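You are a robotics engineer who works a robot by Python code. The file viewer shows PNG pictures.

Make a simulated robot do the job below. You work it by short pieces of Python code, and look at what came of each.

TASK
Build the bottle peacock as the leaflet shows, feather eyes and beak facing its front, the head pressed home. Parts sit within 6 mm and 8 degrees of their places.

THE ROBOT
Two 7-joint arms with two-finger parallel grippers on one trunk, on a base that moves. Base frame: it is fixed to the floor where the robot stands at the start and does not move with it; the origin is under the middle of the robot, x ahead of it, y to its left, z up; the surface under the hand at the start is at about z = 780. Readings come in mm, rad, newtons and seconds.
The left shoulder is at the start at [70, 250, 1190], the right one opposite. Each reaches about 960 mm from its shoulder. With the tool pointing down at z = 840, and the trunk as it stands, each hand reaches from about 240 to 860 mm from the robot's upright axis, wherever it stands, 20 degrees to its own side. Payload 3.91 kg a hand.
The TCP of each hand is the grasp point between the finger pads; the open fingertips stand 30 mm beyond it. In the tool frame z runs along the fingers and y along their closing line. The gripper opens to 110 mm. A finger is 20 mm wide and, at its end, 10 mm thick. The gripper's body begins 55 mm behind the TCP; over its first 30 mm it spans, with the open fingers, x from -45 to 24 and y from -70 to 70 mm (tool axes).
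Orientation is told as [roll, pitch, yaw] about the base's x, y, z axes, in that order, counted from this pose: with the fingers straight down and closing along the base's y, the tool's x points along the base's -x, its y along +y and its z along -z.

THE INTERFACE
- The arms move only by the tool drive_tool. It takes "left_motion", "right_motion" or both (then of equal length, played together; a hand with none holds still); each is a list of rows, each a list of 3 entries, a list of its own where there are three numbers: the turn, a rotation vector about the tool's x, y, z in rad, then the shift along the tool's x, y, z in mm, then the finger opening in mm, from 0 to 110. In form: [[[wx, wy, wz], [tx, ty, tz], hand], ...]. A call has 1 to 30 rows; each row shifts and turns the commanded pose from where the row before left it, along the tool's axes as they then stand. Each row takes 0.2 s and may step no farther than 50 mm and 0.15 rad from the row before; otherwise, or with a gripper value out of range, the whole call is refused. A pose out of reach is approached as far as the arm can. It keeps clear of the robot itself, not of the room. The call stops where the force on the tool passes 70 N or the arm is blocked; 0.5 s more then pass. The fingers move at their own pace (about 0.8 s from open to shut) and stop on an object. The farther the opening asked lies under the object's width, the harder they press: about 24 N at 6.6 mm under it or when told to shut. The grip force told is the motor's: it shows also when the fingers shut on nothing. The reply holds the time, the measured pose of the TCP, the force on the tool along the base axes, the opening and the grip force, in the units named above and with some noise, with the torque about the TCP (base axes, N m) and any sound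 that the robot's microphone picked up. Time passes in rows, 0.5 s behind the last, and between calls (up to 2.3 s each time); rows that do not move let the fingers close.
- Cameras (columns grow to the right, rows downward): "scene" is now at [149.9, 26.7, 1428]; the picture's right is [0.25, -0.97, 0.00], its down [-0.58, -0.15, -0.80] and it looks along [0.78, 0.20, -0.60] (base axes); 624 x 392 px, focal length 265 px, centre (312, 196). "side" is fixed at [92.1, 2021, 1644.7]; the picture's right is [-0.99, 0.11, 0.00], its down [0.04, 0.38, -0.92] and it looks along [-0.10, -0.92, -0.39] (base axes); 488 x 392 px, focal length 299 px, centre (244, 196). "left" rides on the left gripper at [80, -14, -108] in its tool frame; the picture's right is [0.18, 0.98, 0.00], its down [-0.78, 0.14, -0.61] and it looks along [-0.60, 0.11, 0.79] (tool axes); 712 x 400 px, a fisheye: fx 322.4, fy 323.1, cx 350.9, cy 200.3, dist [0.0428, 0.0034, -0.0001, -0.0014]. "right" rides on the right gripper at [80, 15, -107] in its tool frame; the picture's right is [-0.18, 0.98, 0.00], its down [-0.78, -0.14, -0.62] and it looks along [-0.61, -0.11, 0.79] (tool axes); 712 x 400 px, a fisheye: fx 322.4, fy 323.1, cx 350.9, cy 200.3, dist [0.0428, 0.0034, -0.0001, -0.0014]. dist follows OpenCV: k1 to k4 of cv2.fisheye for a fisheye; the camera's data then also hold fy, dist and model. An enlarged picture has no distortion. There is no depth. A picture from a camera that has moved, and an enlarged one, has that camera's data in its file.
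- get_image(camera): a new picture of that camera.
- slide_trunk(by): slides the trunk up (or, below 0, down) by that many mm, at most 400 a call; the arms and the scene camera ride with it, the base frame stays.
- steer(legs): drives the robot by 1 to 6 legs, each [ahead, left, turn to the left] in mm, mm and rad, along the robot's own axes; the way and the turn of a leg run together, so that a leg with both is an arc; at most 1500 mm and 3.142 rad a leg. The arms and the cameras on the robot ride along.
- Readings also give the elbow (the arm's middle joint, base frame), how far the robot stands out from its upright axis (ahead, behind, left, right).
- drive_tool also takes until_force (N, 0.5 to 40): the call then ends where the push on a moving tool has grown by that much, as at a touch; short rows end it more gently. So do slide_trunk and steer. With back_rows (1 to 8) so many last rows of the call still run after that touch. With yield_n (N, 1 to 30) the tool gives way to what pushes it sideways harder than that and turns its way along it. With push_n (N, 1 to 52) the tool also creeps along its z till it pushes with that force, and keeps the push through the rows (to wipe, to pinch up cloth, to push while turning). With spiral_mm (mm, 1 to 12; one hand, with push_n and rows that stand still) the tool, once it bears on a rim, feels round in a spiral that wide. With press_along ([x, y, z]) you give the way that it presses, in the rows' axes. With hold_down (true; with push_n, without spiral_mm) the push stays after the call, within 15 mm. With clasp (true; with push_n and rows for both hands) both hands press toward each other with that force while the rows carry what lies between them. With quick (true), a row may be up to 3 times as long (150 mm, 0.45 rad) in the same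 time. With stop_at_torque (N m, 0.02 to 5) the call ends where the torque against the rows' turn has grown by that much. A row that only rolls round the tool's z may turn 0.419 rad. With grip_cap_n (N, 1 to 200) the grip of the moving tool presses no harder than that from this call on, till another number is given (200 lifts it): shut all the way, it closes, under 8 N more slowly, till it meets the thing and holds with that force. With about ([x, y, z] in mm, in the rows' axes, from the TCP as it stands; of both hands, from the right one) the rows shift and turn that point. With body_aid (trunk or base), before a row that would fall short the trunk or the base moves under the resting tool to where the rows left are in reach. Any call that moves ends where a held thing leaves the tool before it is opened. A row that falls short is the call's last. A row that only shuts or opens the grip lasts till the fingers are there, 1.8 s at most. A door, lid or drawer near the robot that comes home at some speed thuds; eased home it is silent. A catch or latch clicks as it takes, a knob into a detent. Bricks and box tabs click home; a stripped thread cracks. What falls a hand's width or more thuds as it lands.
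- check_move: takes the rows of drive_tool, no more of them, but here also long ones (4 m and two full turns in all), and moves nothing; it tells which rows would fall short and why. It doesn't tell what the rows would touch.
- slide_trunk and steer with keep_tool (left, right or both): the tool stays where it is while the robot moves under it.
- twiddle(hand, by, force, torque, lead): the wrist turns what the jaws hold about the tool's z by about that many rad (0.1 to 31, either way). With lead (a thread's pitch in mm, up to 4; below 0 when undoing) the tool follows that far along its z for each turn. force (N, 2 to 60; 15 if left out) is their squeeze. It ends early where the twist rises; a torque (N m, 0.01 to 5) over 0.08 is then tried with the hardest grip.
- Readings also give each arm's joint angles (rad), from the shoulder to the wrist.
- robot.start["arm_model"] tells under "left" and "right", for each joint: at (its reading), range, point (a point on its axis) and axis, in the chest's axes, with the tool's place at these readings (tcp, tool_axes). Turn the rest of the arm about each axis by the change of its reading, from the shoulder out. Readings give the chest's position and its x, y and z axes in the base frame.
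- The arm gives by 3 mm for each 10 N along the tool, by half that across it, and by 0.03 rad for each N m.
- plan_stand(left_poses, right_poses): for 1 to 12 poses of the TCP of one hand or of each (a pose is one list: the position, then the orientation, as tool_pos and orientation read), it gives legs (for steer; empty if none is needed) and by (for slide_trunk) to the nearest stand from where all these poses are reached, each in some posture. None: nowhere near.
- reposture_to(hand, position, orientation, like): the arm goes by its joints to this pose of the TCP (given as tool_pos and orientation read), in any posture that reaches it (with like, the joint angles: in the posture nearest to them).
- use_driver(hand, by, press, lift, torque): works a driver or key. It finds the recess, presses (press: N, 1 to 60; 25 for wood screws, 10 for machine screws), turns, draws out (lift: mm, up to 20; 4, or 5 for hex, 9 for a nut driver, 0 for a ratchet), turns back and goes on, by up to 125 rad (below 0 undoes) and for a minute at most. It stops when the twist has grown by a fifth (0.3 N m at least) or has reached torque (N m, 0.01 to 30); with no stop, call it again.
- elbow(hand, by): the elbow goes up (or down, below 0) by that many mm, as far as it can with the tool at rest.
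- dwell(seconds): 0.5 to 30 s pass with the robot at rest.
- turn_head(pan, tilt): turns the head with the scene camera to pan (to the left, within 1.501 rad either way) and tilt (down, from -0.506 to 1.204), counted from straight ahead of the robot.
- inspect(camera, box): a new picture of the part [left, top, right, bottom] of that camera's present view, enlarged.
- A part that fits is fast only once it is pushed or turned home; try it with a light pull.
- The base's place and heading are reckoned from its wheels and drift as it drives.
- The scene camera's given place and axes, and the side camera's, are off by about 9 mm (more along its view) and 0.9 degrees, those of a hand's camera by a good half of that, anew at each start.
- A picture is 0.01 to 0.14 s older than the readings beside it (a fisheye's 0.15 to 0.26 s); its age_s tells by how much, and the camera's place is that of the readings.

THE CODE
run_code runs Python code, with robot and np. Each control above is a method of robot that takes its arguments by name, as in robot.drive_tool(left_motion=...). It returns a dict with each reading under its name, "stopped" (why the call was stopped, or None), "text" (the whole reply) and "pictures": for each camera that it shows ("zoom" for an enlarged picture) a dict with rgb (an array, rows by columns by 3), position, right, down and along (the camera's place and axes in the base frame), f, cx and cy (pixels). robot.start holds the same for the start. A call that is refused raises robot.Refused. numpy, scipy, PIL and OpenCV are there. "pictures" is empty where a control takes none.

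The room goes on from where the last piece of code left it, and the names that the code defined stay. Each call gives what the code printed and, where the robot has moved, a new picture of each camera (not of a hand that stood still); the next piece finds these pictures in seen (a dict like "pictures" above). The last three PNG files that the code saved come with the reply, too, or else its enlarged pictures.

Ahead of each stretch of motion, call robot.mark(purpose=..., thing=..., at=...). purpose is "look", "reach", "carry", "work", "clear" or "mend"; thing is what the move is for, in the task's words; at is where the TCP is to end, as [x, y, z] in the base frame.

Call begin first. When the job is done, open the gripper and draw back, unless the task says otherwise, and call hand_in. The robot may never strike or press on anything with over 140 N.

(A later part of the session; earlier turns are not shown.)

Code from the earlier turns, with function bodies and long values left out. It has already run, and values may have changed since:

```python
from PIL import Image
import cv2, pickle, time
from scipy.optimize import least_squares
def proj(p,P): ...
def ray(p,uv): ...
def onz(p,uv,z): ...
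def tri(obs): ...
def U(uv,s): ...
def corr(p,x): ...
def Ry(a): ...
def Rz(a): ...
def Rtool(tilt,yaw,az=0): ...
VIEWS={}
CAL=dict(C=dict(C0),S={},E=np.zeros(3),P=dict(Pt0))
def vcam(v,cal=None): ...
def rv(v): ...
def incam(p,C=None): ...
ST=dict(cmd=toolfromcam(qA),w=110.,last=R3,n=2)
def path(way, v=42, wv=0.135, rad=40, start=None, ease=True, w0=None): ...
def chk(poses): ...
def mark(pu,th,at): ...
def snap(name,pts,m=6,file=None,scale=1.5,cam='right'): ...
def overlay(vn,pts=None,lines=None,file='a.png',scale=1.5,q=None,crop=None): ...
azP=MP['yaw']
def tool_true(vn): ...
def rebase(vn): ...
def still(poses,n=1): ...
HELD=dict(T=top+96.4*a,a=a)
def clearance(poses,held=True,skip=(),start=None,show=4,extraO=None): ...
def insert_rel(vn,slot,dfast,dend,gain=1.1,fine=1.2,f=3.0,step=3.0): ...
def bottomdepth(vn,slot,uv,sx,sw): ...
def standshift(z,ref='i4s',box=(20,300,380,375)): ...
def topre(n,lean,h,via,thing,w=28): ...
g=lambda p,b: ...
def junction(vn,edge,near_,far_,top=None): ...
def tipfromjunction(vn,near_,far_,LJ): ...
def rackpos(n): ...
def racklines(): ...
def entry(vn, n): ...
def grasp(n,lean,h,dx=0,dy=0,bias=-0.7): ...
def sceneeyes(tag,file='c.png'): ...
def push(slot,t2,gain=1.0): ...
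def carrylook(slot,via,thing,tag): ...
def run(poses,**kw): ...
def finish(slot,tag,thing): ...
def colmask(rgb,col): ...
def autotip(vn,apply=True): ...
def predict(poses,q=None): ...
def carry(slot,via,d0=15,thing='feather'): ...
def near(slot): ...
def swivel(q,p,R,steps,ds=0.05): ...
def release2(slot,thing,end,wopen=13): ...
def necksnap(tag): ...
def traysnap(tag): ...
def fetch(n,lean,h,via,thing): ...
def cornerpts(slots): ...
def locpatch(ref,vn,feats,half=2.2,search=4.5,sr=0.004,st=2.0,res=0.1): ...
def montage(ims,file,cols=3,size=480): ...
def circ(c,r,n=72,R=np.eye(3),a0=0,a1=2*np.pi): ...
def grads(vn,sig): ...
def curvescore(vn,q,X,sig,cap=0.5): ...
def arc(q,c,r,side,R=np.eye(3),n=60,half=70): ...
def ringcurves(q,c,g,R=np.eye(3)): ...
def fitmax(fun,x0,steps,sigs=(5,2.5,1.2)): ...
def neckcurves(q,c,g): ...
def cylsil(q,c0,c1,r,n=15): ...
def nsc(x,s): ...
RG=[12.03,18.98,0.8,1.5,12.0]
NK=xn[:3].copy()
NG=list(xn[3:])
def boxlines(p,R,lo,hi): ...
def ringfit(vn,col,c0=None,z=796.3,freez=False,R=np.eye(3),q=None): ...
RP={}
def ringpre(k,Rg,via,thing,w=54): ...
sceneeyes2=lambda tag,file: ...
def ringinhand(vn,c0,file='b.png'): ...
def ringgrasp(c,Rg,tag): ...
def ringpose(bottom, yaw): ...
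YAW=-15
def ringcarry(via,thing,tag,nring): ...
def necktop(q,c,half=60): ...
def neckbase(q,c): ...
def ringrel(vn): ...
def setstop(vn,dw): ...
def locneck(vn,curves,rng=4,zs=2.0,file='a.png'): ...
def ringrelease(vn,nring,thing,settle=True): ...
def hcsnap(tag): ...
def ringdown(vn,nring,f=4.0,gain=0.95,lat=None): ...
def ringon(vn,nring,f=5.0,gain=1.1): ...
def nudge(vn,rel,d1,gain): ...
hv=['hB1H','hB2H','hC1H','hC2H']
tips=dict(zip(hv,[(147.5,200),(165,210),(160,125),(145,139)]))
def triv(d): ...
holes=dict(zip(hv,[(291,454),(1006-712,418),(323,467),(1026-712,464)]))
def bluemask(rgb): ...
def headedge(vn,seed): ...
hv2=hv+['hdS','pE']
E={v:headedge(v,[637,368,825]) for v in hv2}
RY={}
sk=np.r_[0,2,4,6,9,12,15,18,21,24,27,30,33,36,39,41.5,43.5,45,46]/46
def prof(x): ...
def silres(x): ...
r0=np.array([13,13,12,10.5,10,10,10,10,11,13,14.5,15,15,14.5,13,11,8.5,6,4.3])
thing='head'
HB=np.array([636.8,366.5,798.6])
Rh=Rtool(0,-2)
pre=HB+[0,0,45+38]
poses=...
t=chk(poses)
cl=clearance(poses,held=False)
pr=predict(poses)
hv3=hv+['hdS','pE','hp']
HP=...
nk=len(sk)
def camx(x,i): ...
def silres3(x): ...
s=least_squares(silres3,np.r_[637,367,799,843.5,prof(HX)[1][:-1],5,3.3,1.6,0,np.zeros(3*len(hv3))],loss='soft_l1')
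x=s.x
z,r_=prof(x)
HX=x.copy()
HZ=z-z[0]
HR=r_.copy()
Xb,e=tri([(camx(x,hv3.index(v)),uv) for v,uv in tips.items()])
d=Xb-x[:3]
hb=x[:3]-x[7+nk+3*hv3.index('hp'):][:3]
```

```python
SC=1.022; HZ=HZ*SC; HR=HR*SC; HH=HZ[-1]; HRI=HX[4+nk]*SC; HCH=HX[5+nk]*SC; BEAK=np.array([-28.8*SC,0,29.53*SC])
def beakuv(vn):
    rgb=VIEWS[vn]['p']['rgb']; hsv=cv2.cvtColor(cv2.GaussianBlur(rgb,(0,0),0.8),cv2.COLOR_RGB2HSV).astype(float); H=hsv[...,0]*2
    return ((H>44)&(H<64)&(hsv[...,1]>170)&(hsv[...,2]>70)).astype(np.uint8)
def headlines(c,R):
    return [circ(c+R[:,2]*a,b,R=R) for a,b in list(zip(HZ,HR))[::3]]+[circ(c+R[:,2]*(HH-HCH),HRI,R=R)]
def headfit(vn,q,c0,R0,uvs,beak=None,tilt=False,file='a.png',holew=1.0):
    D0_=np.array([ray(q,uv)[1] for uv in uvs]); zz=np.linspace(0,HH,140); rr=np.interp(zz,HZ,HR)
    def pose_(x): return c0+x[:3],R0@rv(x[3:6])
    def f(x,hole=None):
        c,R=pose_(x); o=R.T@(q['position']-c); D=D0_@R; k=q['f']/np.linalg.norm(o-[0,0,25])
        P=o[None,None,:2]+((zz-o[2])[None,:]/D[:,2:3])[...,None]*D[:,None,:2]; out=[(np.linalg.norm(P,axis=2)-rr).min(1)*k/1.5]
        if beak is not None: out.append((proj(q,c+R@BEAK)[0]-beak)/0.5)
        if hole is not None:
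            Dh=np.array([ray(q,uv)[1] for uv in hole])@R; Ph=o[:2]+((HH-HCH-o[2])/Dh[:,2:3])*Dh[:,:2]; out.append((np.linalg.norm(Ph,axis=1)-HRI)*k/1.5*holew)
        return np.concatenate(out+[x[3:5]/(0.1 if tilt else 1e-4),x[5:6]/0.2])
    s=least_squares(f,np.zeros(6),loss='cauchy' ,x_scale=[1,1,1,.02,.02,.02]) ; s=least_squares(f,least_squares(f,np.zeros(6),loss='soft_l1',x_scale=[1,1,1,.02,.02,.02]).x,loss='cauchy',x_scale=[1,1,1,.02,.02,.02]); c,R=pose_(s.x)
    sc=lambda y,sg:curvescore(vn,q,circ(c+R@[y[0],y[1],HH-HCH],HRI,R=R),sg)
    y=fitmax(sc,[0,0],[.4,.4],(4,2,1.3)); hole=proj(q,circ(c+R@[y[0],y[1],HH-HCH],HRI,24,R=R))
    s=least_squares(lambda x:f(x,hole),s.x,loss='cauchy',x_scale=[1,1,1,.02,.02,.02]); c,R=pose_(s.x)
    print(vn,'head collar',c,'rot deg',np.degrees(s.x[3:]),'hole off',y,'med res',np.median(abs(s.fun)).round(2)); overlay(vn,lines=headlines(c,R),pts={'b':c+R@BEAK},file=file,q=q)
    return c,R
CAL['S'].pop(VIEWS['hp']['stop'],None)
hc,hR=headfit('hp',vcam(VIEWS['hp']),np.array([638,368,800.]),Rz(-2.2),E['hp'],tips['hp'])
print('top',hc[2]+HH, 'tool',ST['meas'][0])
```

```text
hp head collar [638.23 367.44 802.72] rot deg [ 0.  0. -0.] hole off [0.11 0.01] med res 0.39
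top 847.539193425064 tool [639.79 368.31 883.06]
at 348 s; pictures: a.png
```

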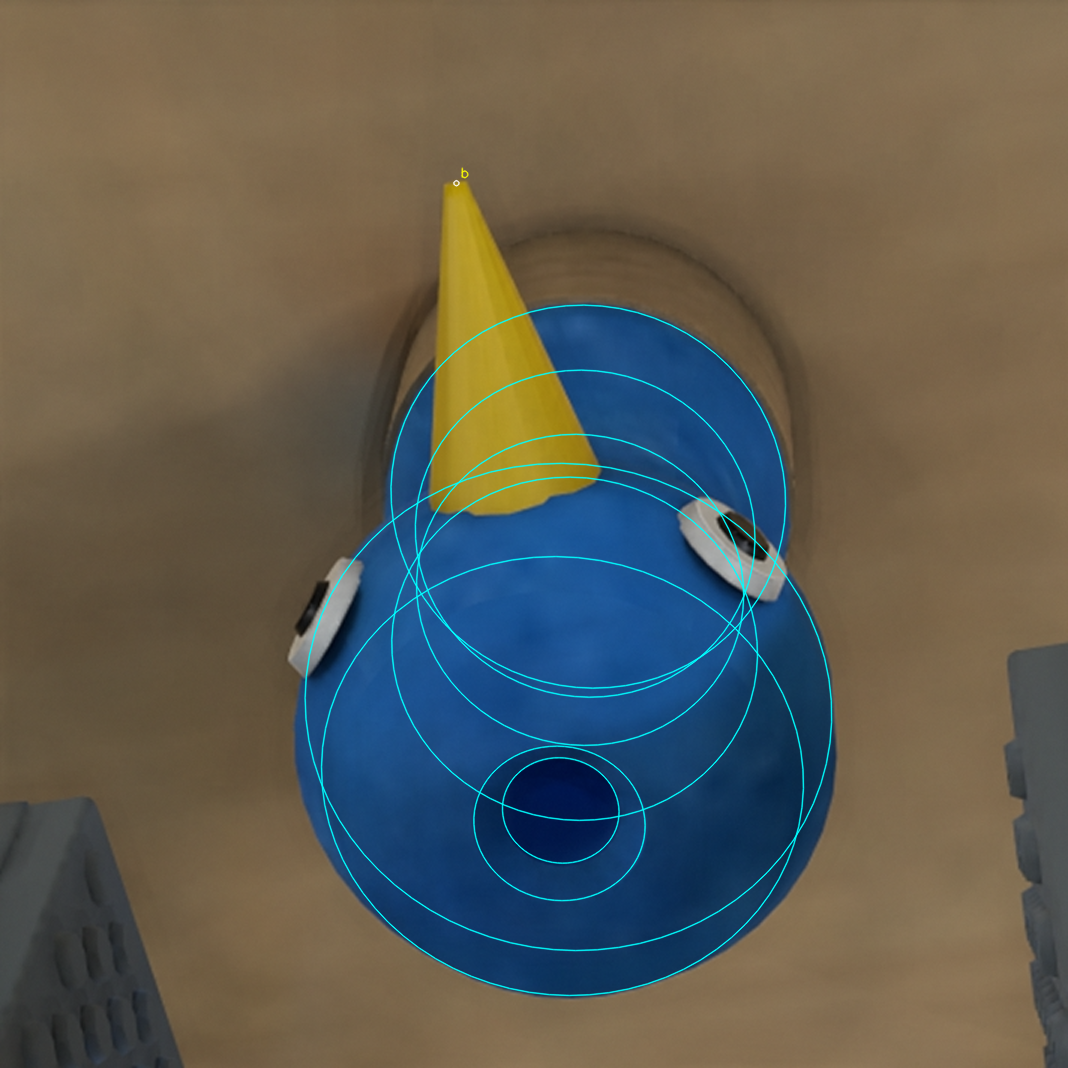

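```python
k=1.041/SC; SC=1.041; HZ=HZ*k; HR=HR*k; HH=HZ[-1]; HRI*=k; HCH*=k; BEAK=BEAK*k
hc,hR=headfit('hp',vcam(VIEWS['hp']),hc,Rz(-2.2),E['hp'],tips['hp'])
pg=hc+[0,0.2,34.5+17]; Rh=Rtool(0,-2.2)
r=run(path([(pg+[0,0,10],Rh,43),(pg,Rh,39)],v=14,rad=6)+[(pg,Rh,0)]); ST['cmd']=ST['tc']
def headinhand(vn,c0,R0,file='a.png'):
    t,R=ST['meas']; snap(vn,[t+R@(c0+R0@d) for d in np.array([[-32,0,30],[16,0,45],[-16,0,-18],[0,24,45],[0,-24,45]],float)],6)
    qi=incam(VIEWS[vn]['p']); return qi
RHT=Rh.T@Rz(-2.2); qi=headinhand('hg',np.array([0,0,51.5]),RHT)
overlay('hg',lines=headlines(np.array([0,-0.2,51.5]),RHT),q=qi,file='a.png')
snap('hgK',[[620,292,845],[648,292,845],[634,292,783]],6,'b.png');
```

```text
hp head collar [639.53 367.01 799.26] rot deg [ 0.  0. -0.] hole off [0.11 0.01] med res 0.39
t 349.8 stop: None | pos [637.5  365.62 849.81] err [-2.03 -1.59 -0.95] rot err mrad [-3.6   0.63 -0.5 ]
   F [-0.5, 0.5, 1.9] T [0.02, 0.04, 0.01] w 31.3 24.0 q [ 0.83  0.85 -1.42  1.78 -2.14  1.28 -1.38] elb [673.2, 17.4, 1156.5] chest z 1344.3 leaflet clr 119
   ["right joints allow a turn about the tool's z of: [5.061, -1.745]"]
   vs tracked command [ 0.24 -0.18  0.14] [-2.08 -0.25 -3.52]
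at 350 s; pictures: scene, right, side, a.png, b.png
```

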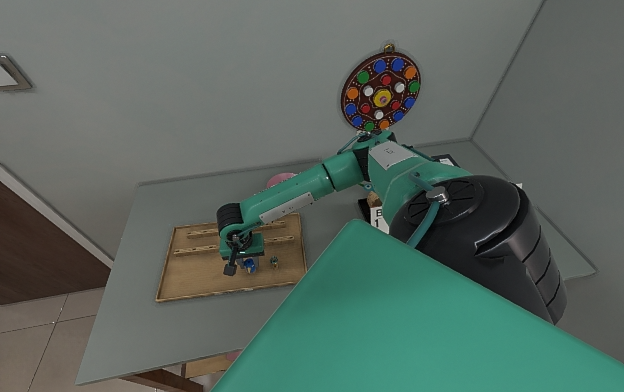

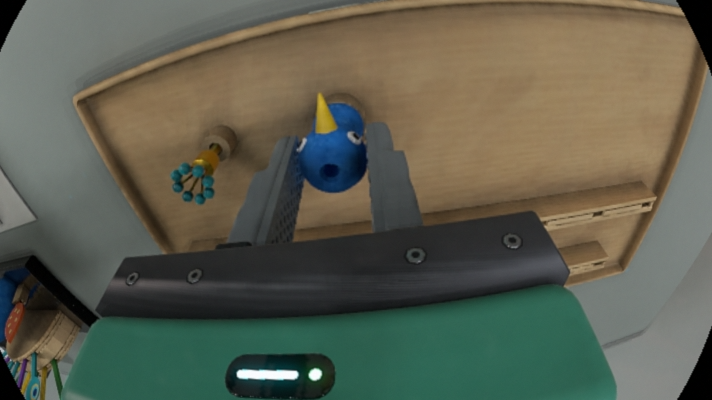

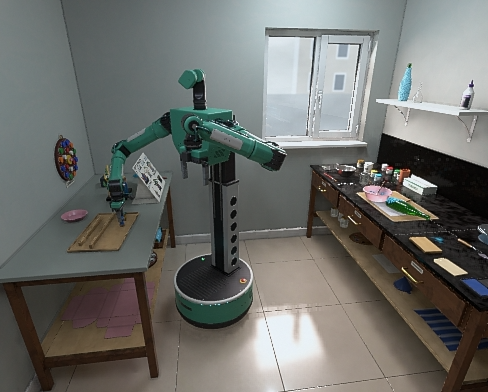

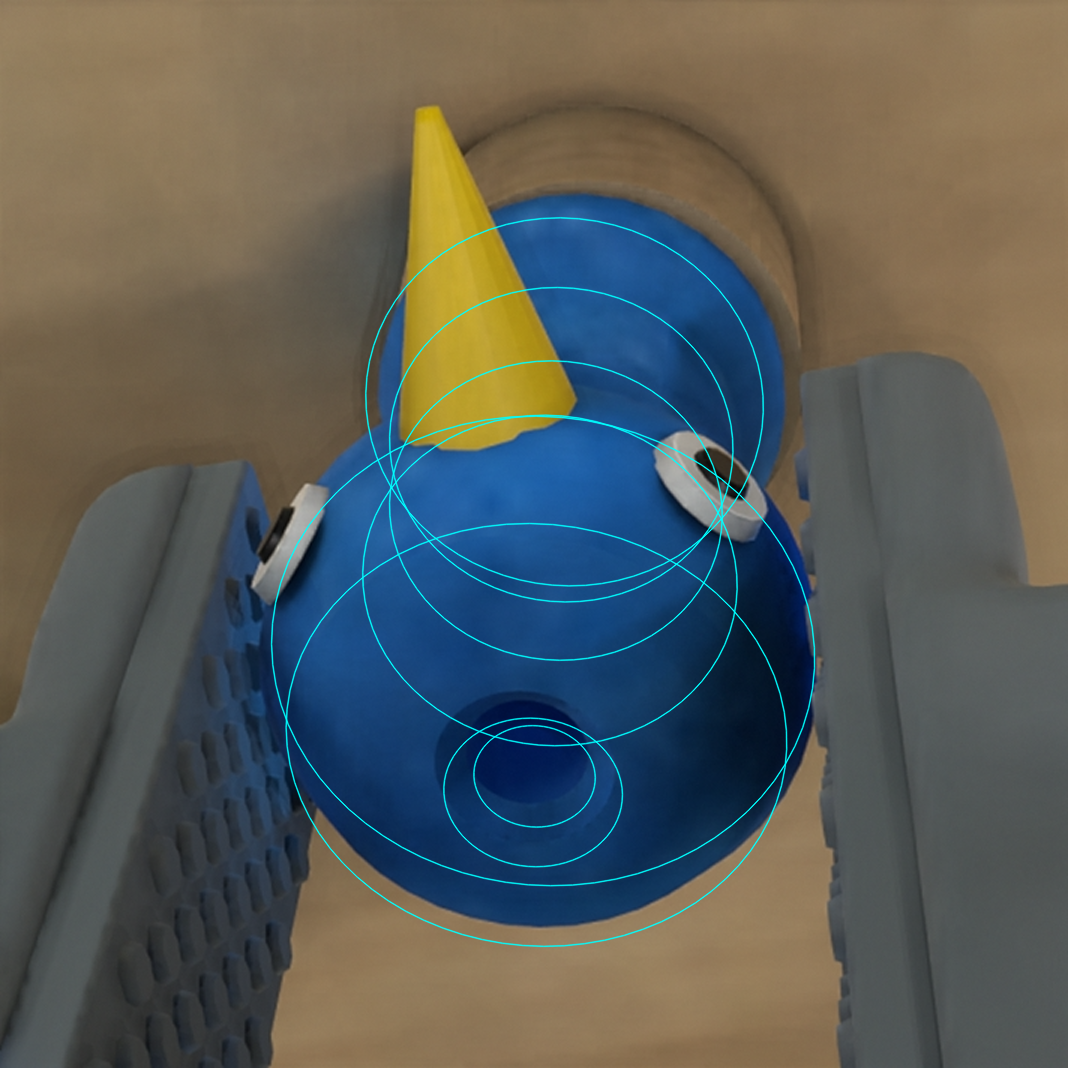

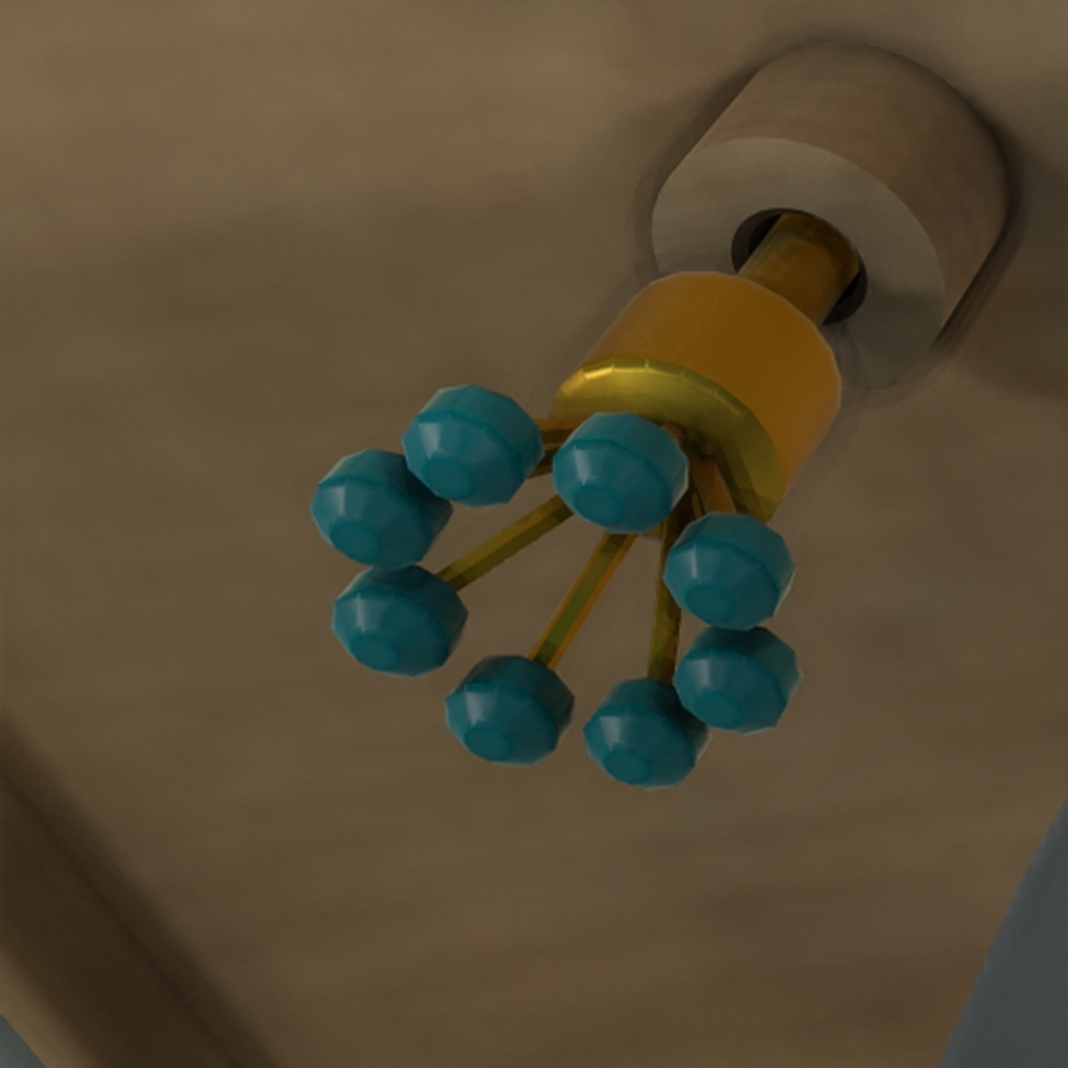

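```python
def edge_near(vn,q,c,R,tol=1.6):
    rgb=VIEWS[vn]['p']['rgb']; m=cv2.morphologyEx(bluemask(rgb),cv2.MORPH_OPEN,np.ones((3,3))); cs=cv2.findContours(m,cv2.RETR_LIST,cv2.CHAIN_APPROX_NONE)[0]; P=np.vstack([a[:,0] for a in cs if len(a)>60])
    hsv=cv2.cvtColor(rgb,cv2.COLOR_RGB2HSV).astype(float)
    bad=(hsv[...,1]<45)&(hsv[...,2]>60); bad=cv2.dilate(cv2.morphologyEx(bad.astype(np.uint8),cv2.MORPH_OPEN,np.ones((3,3))),np.ones((11,11)))
    bk=np.zeros_like(bad); cv2.fillConvexPoly(bk,cv2.convexHull(proj(q,c+np.vstack([circ([0,0,0],r_,12)[:,[2,0,1]]+p_ for r_,p_ in [(2.5,BEAK),(6.5,[-14,0,33.5])]])@R.T).astype(np.int32)),1)
    P=P[(bad|bk)[P[:,1],P[:,0]]==0][::4].astype(float)
    zz=np.linspace(0,HH,140); rr=np.interp(zz,HZ,HR); o=R.T@(q['position']-c); D=np.array([ray(q,uv)[1] for uv in P])@R
    X=o[None,None,:2]+((zz-o[2])[None,:]/D[:,2:3])[...,None]*D[:,None,:2]; d=np.linalg.norm(X,axis=2)-rr; j=d.argmin(1); Xm=X[np.arange(len(P)),j]
    side=(zz[j]>24)&(np.abs(Xm[:,0])<7)       # the ball's flanks lie against the fingers
    return P[(np.abs(d.min(1))<tol)&~side]
def beaktip(vn,q,c,R):
    m=beakuv(vn); n,lab=cv2.connectedComponents(cv2.morphologyEx(m,cv2.MORPH_OPEN,np.ones((3,3)))); u,v=proj(q,c+R@(0.7*BEAK+[0,0,0.3*34]))[0].round().astype(int)
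    vs,us=np.nonzero(lab==lab[v,u]); d=proj(q,c+R@BEAK)[0]-[u,v]; d/=np.linalg.norm(d); s_=us*d[0]+vs*d[1]; k=s_>s_.max()-3
    return np.array([us[k].mean(),vs[k].mean()])
c1,R1=np.array([0.8,0.3,51.5]),RHT
for it in range(2):
    uvs=edge_near('hg',qi,c1,R1,2.0 if it==0 else 1.0); b_=beaktip('hg',qi,c1,R1); c1,R1=headfit('hg',qi,c1,R1,uvs,b_,tilt=True)
print(len(uvs),b_,'axis in tool',R1[:,2],'ball centre',c1+R1[:,2]*34.5)
HELD.clear(); HELD.update(c=c1,R=R1,n='head')
```

```text
hg head collar [ 0.67  1.22 52.92] rot deg [ 2.34 -0.08  0.07] hole off [0.22 0.05] med res 0.28
hg head collar [ 0.66  1.22 52.94] rot deg [-0.02  0.    0.01] hole off [0.2  0.01] med res 0.24
154 [284.51  72.77] axis in tool [ 0.   -0.04 -1.  ] ball centre [ 0.71 -0.18 18.47]
at 350 s; pictures: a.png
```

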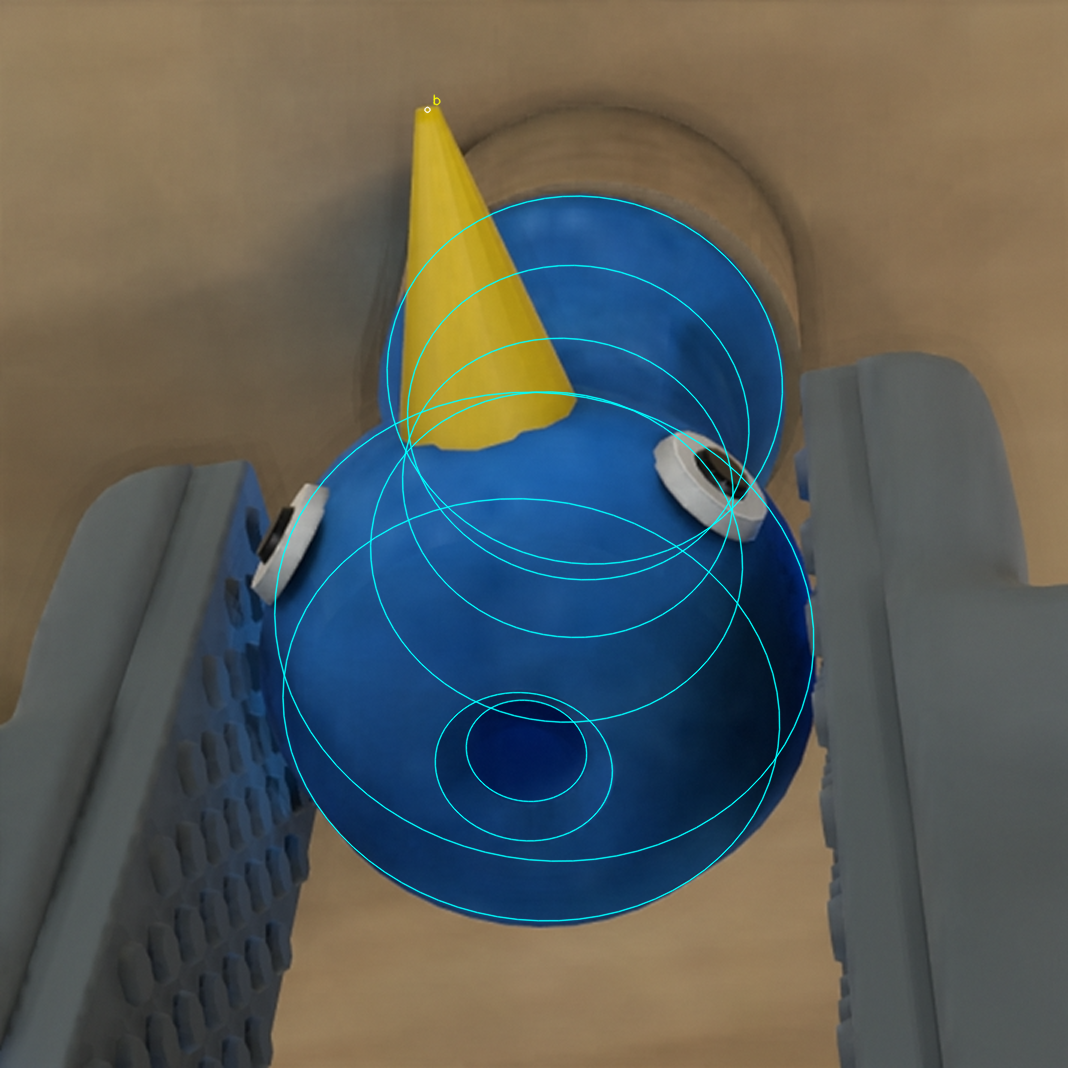

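```python
def headpose(collar,az=None):
    R=Rz(azP if az is None else az)@HELD['R'].T
    return np.array(collar,float)-R@HELD['c'],R
p0,R0=ST['cmd']; a=[(p0+[0,-0.02*z,z],R0,0) for z in (3,9,18,34)]
pe,Re=headpose(NK+[0,0,24])
b=path([([668,325,945],Rtool(0,-2),0),([742,160,1015],Rtool(0,0),0),(pe+[0,45,20],Re,0),(pe+[0,0,15],Re,0),(pe,Re,0)],start=a[-1][:2],v=42,rad=25,w0=0)
poses=still(a+b,2); print(len(poses),pe); cl=clearance(poses,held=False); t=chk(poses); pr=predict(poses); print(pr)
if 'every row' in t and cl>7 and pr[-1]>100:
    mark('carry',thing,headpose(NK)[0]); r=run(poses)
    qi=headinhand('h1',HELD['c'],HELD['R']); overlay('h1',lines=headlines(HELD['c'],HELD['R']),q=qi,file='a.png')
    snap('h1s',[NK+[0,0,-40],NK+[0,0,70],NK+[-40,0,0],NK+[40,0,0]],3,'b.png',2,cam='side')
    snap('h1c',[NK+[0,0,-15],NK+[0,0,70],NK+[0,-40,0],NK+[0,40,0]],3,'c.png',1.5,cam='scene')
```

```text
21 [ 745.45 -135.81 1003.92]
clearance [(47.3, ('tip+', 'F3'), 18), (47.4, ('tip+', 'bottle'), 19), (47.4, ('tip-', 'F4'), 19), (48.0, ('tip-', 'bottle'), 19)]
(array([ 0.83,  1.99, -1.58,  1.86, -1.5 ,  0.86, -2.57]), array([ 504., -263., 1440.]), 198, 119)
t 354.9 stop: None | pos [ 744.29 -137.24 1003.03] err [-1.17 -1.44 -0.88] rot err mrad [ 0.67  0.4  -0.22]
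   F [-0.6, 1.1, -0.3] T [-0.01, 0.02, 0.0] w 31.3 24.3 q [ 0.84  1.99 -1.59  1.86 -1.5   0.85 -2.58] elb [502.8, -264.1, 1442.4] chest z 1345.2 leaflet clr 194
   ["right joints allow a turn about the tool's z of: [5.585, -0.349]"]
   vs tracked command [-1.17 -1.44 -0.88] [ 0.67  0.4  -0.22]
at 355 s; pictures: scene, right, side, a.png, b.png, c.png
```

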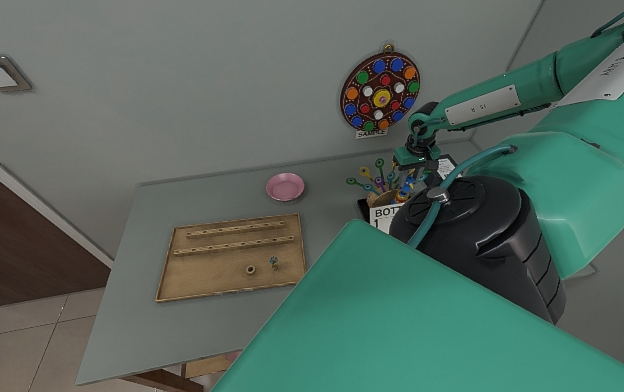

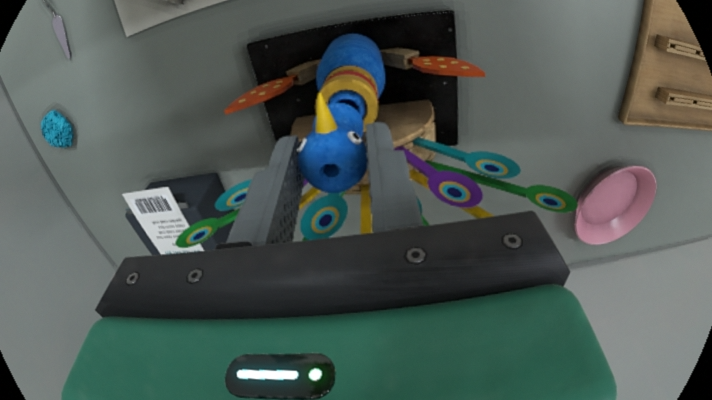

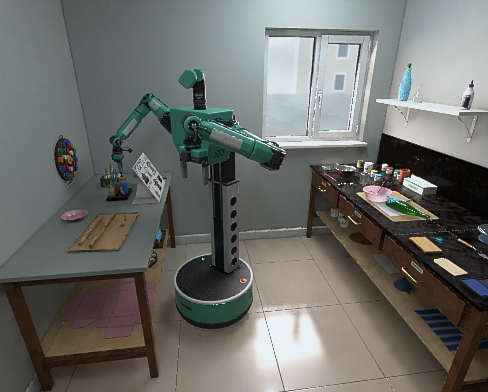

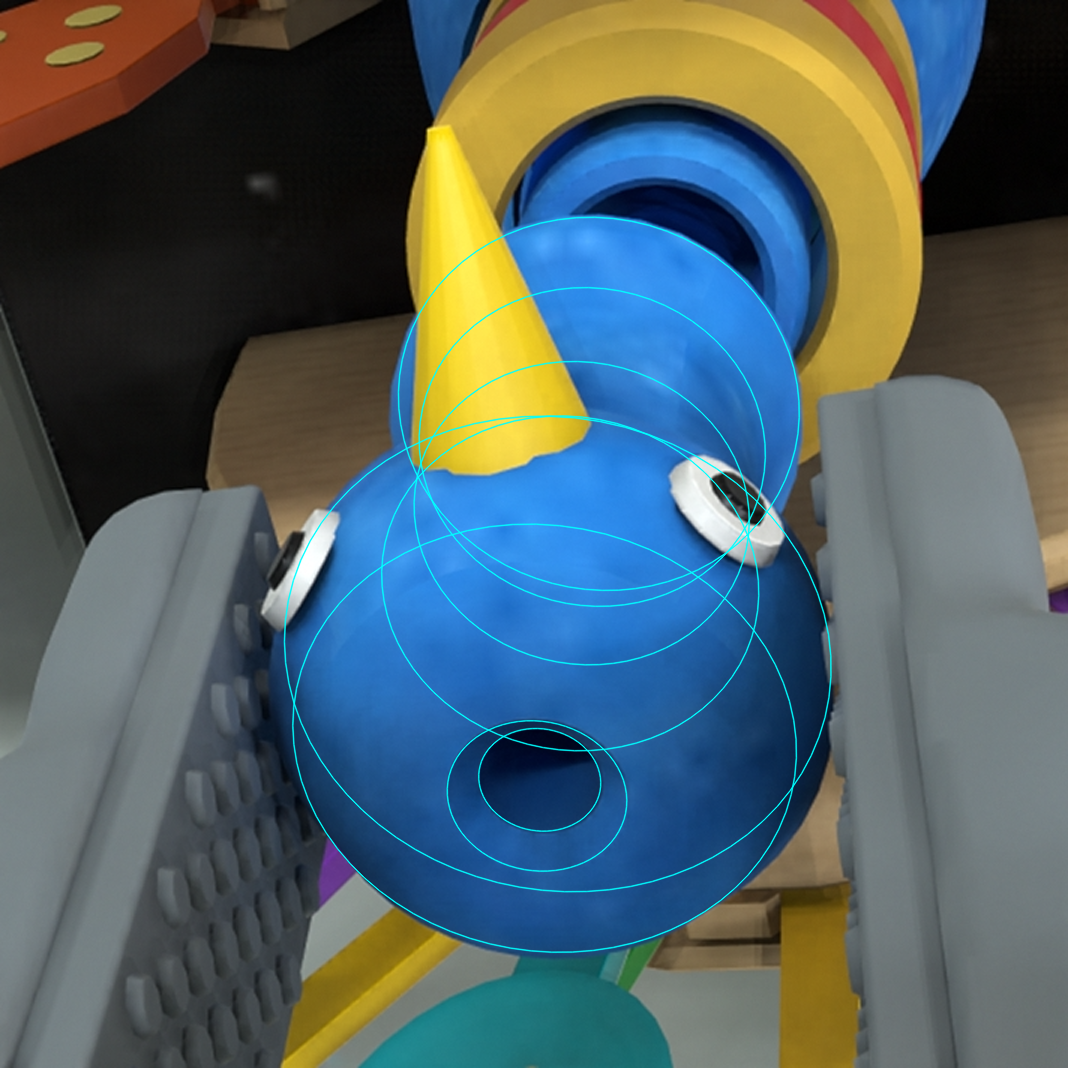

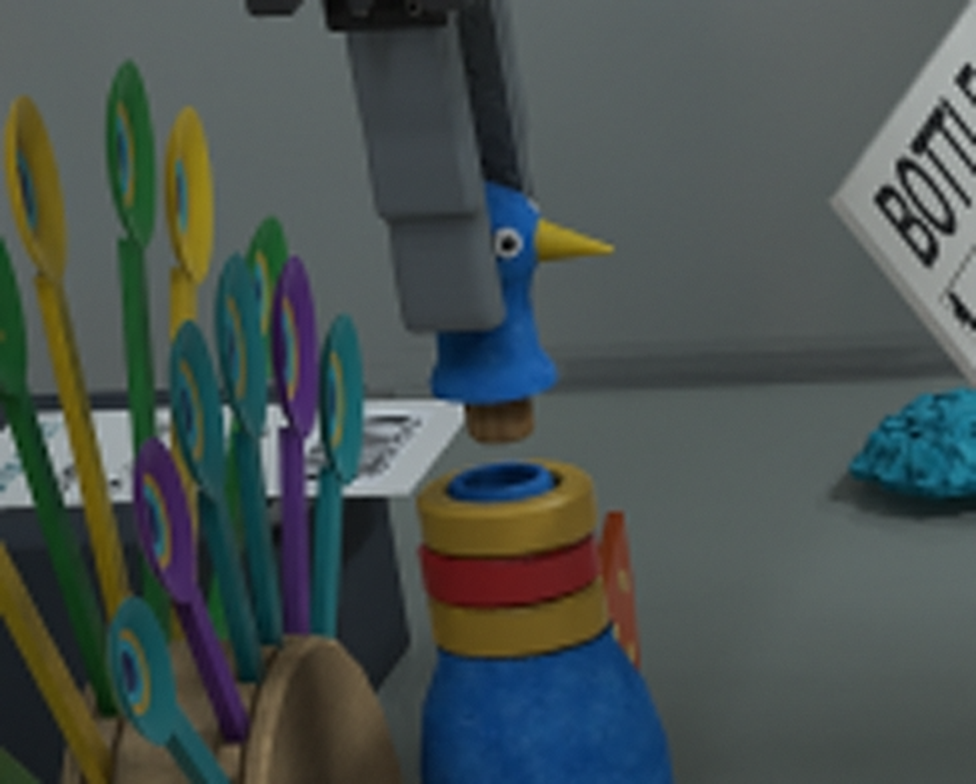

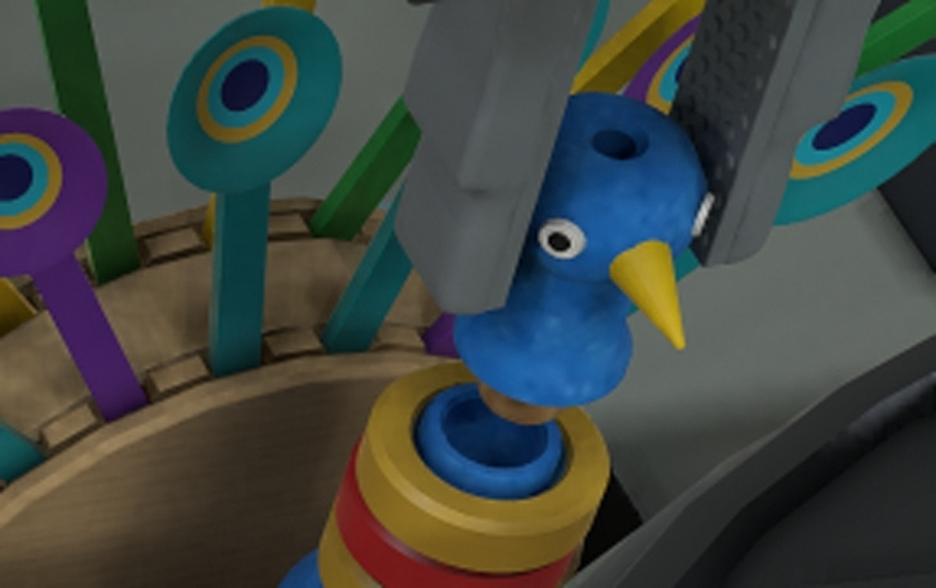

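```python
locneck('rc3',lambda q,c:necktop(q,c,180),file='c.png'); q=vcam(VIEWS['rc3'])
R3=ringfit('rc3',None,NK[:2],z=NK[2]-2.1,freez=True)-NK; print('top ring from neck',R3)
def topring(q,c,half=100):
    ri,ro,ci,co,H=RG; c=c+R3
    return [arc(q,c,ri+ci,'near',half=half),arc(q,c,ro-co,'near',half=half),arc(q,c-[0,0,co],ro,'near',half=half),arc(q,c-[0,0,H-co],ro,'near',half=55)]
def necknear(q,c,half=60):
    rb,rti,rto,ro,cz,H,rs=NG
    return [arc(q,c,rti,'near',half=half),arc(q,c,rto,'near',half=half)]
for it in range(1):
    uvs=edge_near('h1',qi,HELD['c'],HELD['R'],0.8); c1,R1=headfit('h1',qi,HELD['c'],HELD['R'],uvs,None,tilt=True,file='c.png')
locneck('h1',lambda q,c:topring(q,c)+necknear(q,c),file='a.png')
def headrel(vn):
    p,R=tool_true(vn); c=p+R@HELD['c']; Rw=R@HELD['R']; tip=c-STUB*Rw[:,2]
    print('cork tip from neck top',tip-NK,'collar',c-NK,'lean deg',np.degrees(Rw[:2,2]),'beak az',np.degrees(np.arctan2(-Rw[1,0],-Rw[0,0]))%360); return tip-NK,c,Rw
STUB=12.0; rel,cw,Rw=headrel('h1')
def farfit(vn,file,scale):
    stop=VIEWS[vn]['stop']; q0=corr(VIEWS[vn]['p'],CAL['C'][VIEWS[vn]['cam']]); ppm=q0['f']/np.linalg.norm(q0['position']-NK)
    def cam(x): q=dict(q0); q['position']=q0['position']+x[0]*q0['right']+x[1]*q0['down']; return q
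    cv=lambda q:topring(q,NK,120)+necktop(q,NK,180)[1:2]+cylsil(q,NK+R3-[0,0,2],NK+R3-[0,0,10],19)+[arc(q,NK+R3-[0,0,24],19,'near',half=60)]
    sc=lambda x,s:sum(curvescore(vn,cam(x),X,s) for X in cv(cam(x)))
    _,i,j=max((sc([i,j],2.0),i,j) for i in np.arange(-12,12.1,0.8) for j in np.arange(-12,12.1,0.8)); x=fitmax(sc,[i,j],[.5,.5],(2,1.2)); q=cam(x); print(vn,x)
    overlay(vn,lines=cv(q)+[(L,(255,255,0)) for L in [arc(q,cw,HR[0],'near',Rw,half=100),arc(q,cw-STUB*Rw[:,2],7.2,'near',Rw,half=100),circ(cw+Rw[:,2]*(HH-HCH),HRI,R=Rw)]],pts={'':cw+Rw@BEAK},file=file,q=q,scale=scale); return q
qs_=farfit('h1s','b.png',2.4); qc_=farfit('h1c','c.png',2)
```

```text
rc3 neck seen at [-0.1  -0.09  0.41]
top ring from neck [-0.92  0.41 -1.61]
h1 head collar [ 1.12  1.3  52.34] rot deg [-0.04  0.13 -0.  ] hole off [0.25 0.  ] med res 0.48
h1 neck seen at [0.19 1.2  1.08]
cork tip from neck top [-1.38 -2.59 10.03] collar [-1.38 -2.6  22.03] lean deg [ 0.02 -0.04] beak az 182.2827080147723
h1s [0.93 1.04]
h1c [-1.17  0.56]
at 355 s; pictures: a.png, b.png, c.png
```

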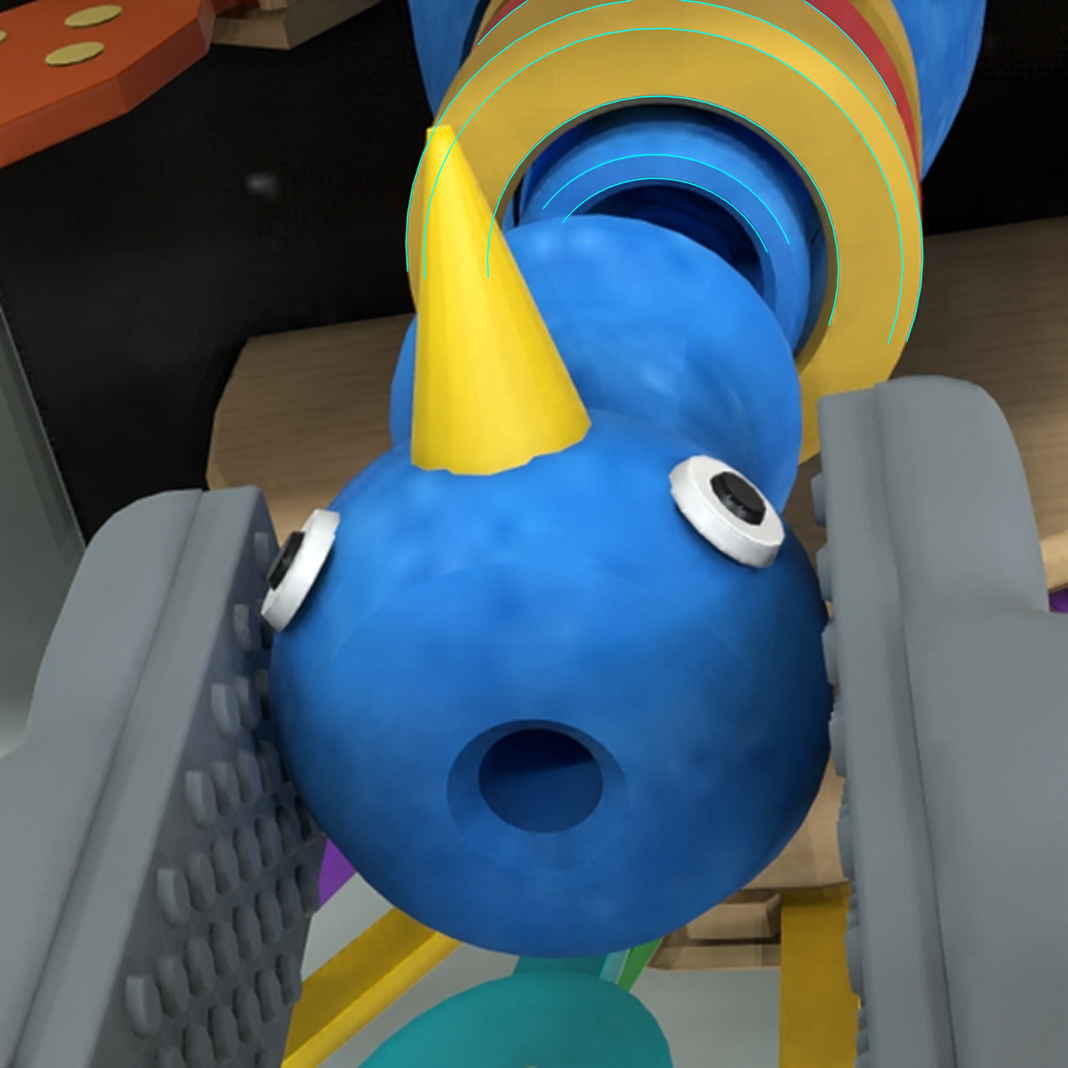

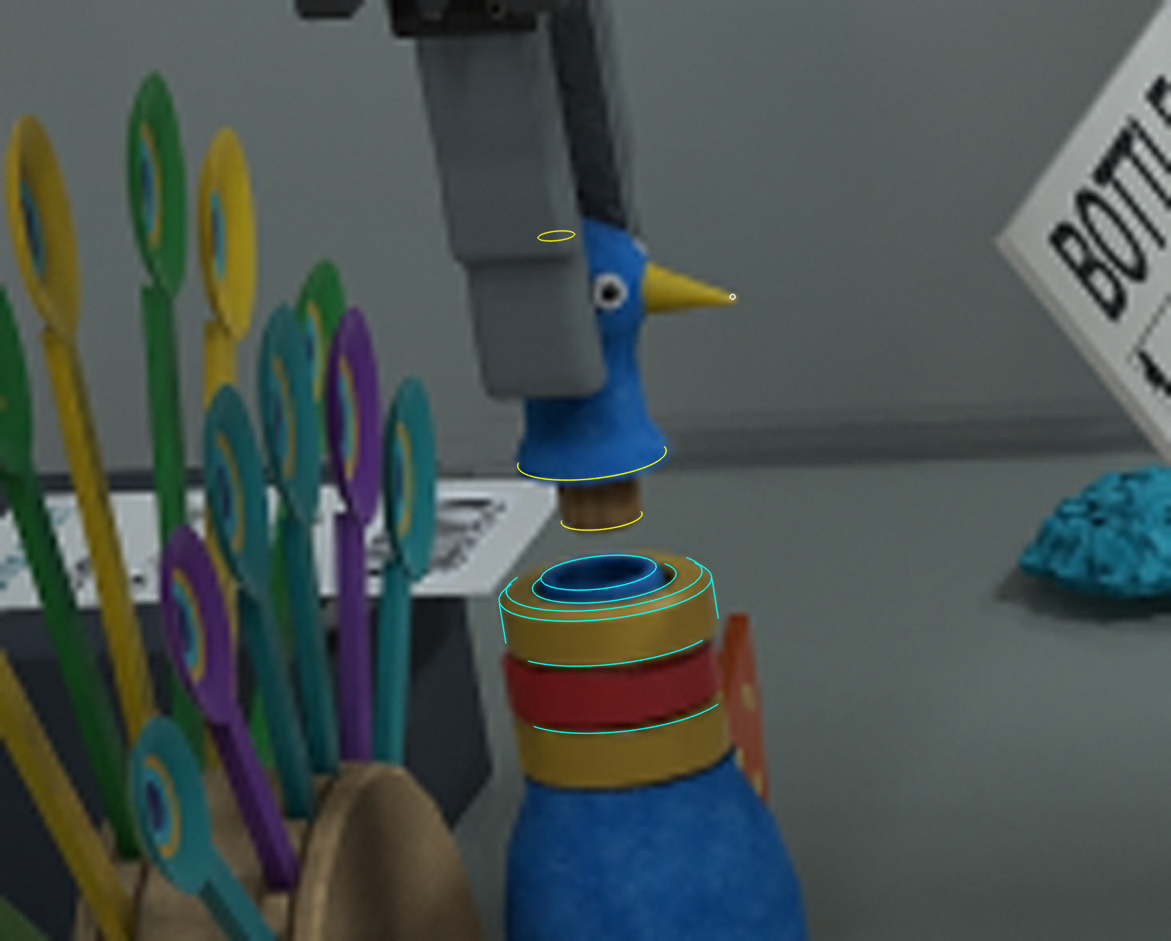

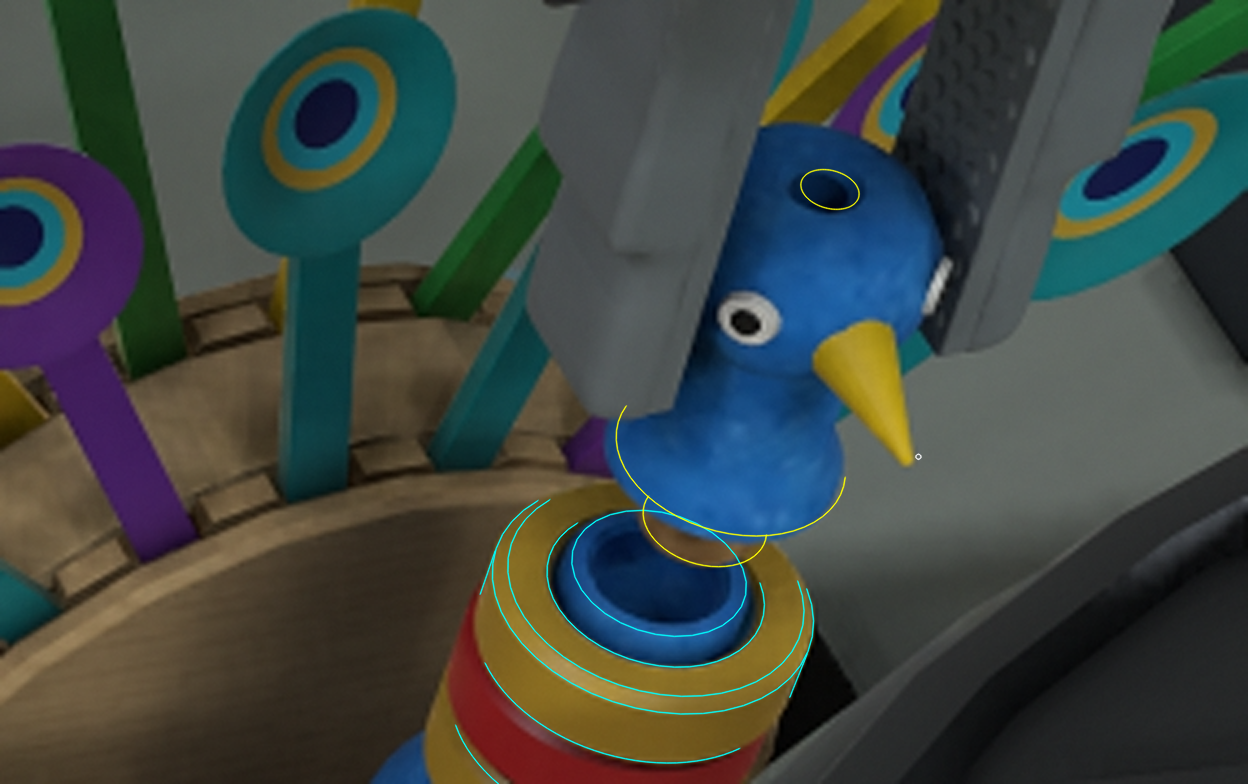

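```python
HELD['c']=HELD['c']+[-0.45,-0.05,0.9]; STUB=12.3
rel,cw,Rw=headrel('h1')
mark('work',thing,headpose(NK)[0])
def nudge2(vn,d):
    rebase(vn); p0,R0=ST['cmd']; d=np.array(d,float); lat=d*[1,1,0]; dd=d*[0,0,1]
    return run([(p0+0.7*lat+0.35*dd,R0,0),(p0+lat+0.8*dd,R0,0),(p0+lat+dd,R0,0),(p0+lat+dd,R0,0)])
nudge2('h1',[0.3,1.7,3.0-rel[2]])
def headlook(tag):
    global cw,Rw
    snap(tag,[NK+d for d in np.array([[-24,22,-12],[-24,-22,-12],[14,0,HH+10]])],6)
    locneck(tag,lambda q,c:topring(q,c,85),file='a.png'); rel,cw,Rw=headrel(tag)
    overlay(tag,lines=topring(vcam(VIEWS[tag]),NK,85)+headlines(cw,Rw),file='a.png')
    snap(tag+'s',[NK+[0,0,-40],NK+[0,0,70],NK+[-40,0,0],NK+[40,0,0]],3,cam='side'); snap(tag+'c',[NK+[0,0,-15],NK+[0,0,70],NK+[0,-40,0],NK+[0,40,0]],3,cam='scene')
    farfit(tag+'s','b.png',2.4); farfit(tag+'c','c.png',2); return rel
rel=headlook('h2')
```

```text
cork tip from neck top [-0.93 -2.66  8.83] collar [-0.93 -2.67 21.13] lean deg [ 0.02 -0.04] beak az 182.2827080147723
t 355.8 stop: None | pos [ 746.33 -136.27  997.97] err [1.93 0.47 1.85] rot err mrad [-0.57 -0.34  0.41]
   F [-0.5, -0.6, -0.3] T [0.0, 0.01, 0.0] w 31.3 24.5 q [ 0.84  1.98 -1.59  1.85 -1.51  0.84 -2.57] elb [508.8, -263.3, 1436.0] chest z 1345.2 leaflet clr 192
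   ["right joints allow a turn about the tool's z of: [5.585, -0.349]"]
   vs tracked command [ 0.87 -1.8   0.11] [-0.07 -0.03  0.24]
h2 neck seen at [ 1.58 -1.98  0.71]
cork tip from neck top [-0.26  1.46  4.14] collar [-0.26  1.45 16.44] lean deg [ 0.   -0.01] beak az 182.30612066982707
h2s [1.04 1.04]
h2c [-1.29  0.51]
at 356 s; pictures: scene, right, side, a.png, b.png, c.png
```

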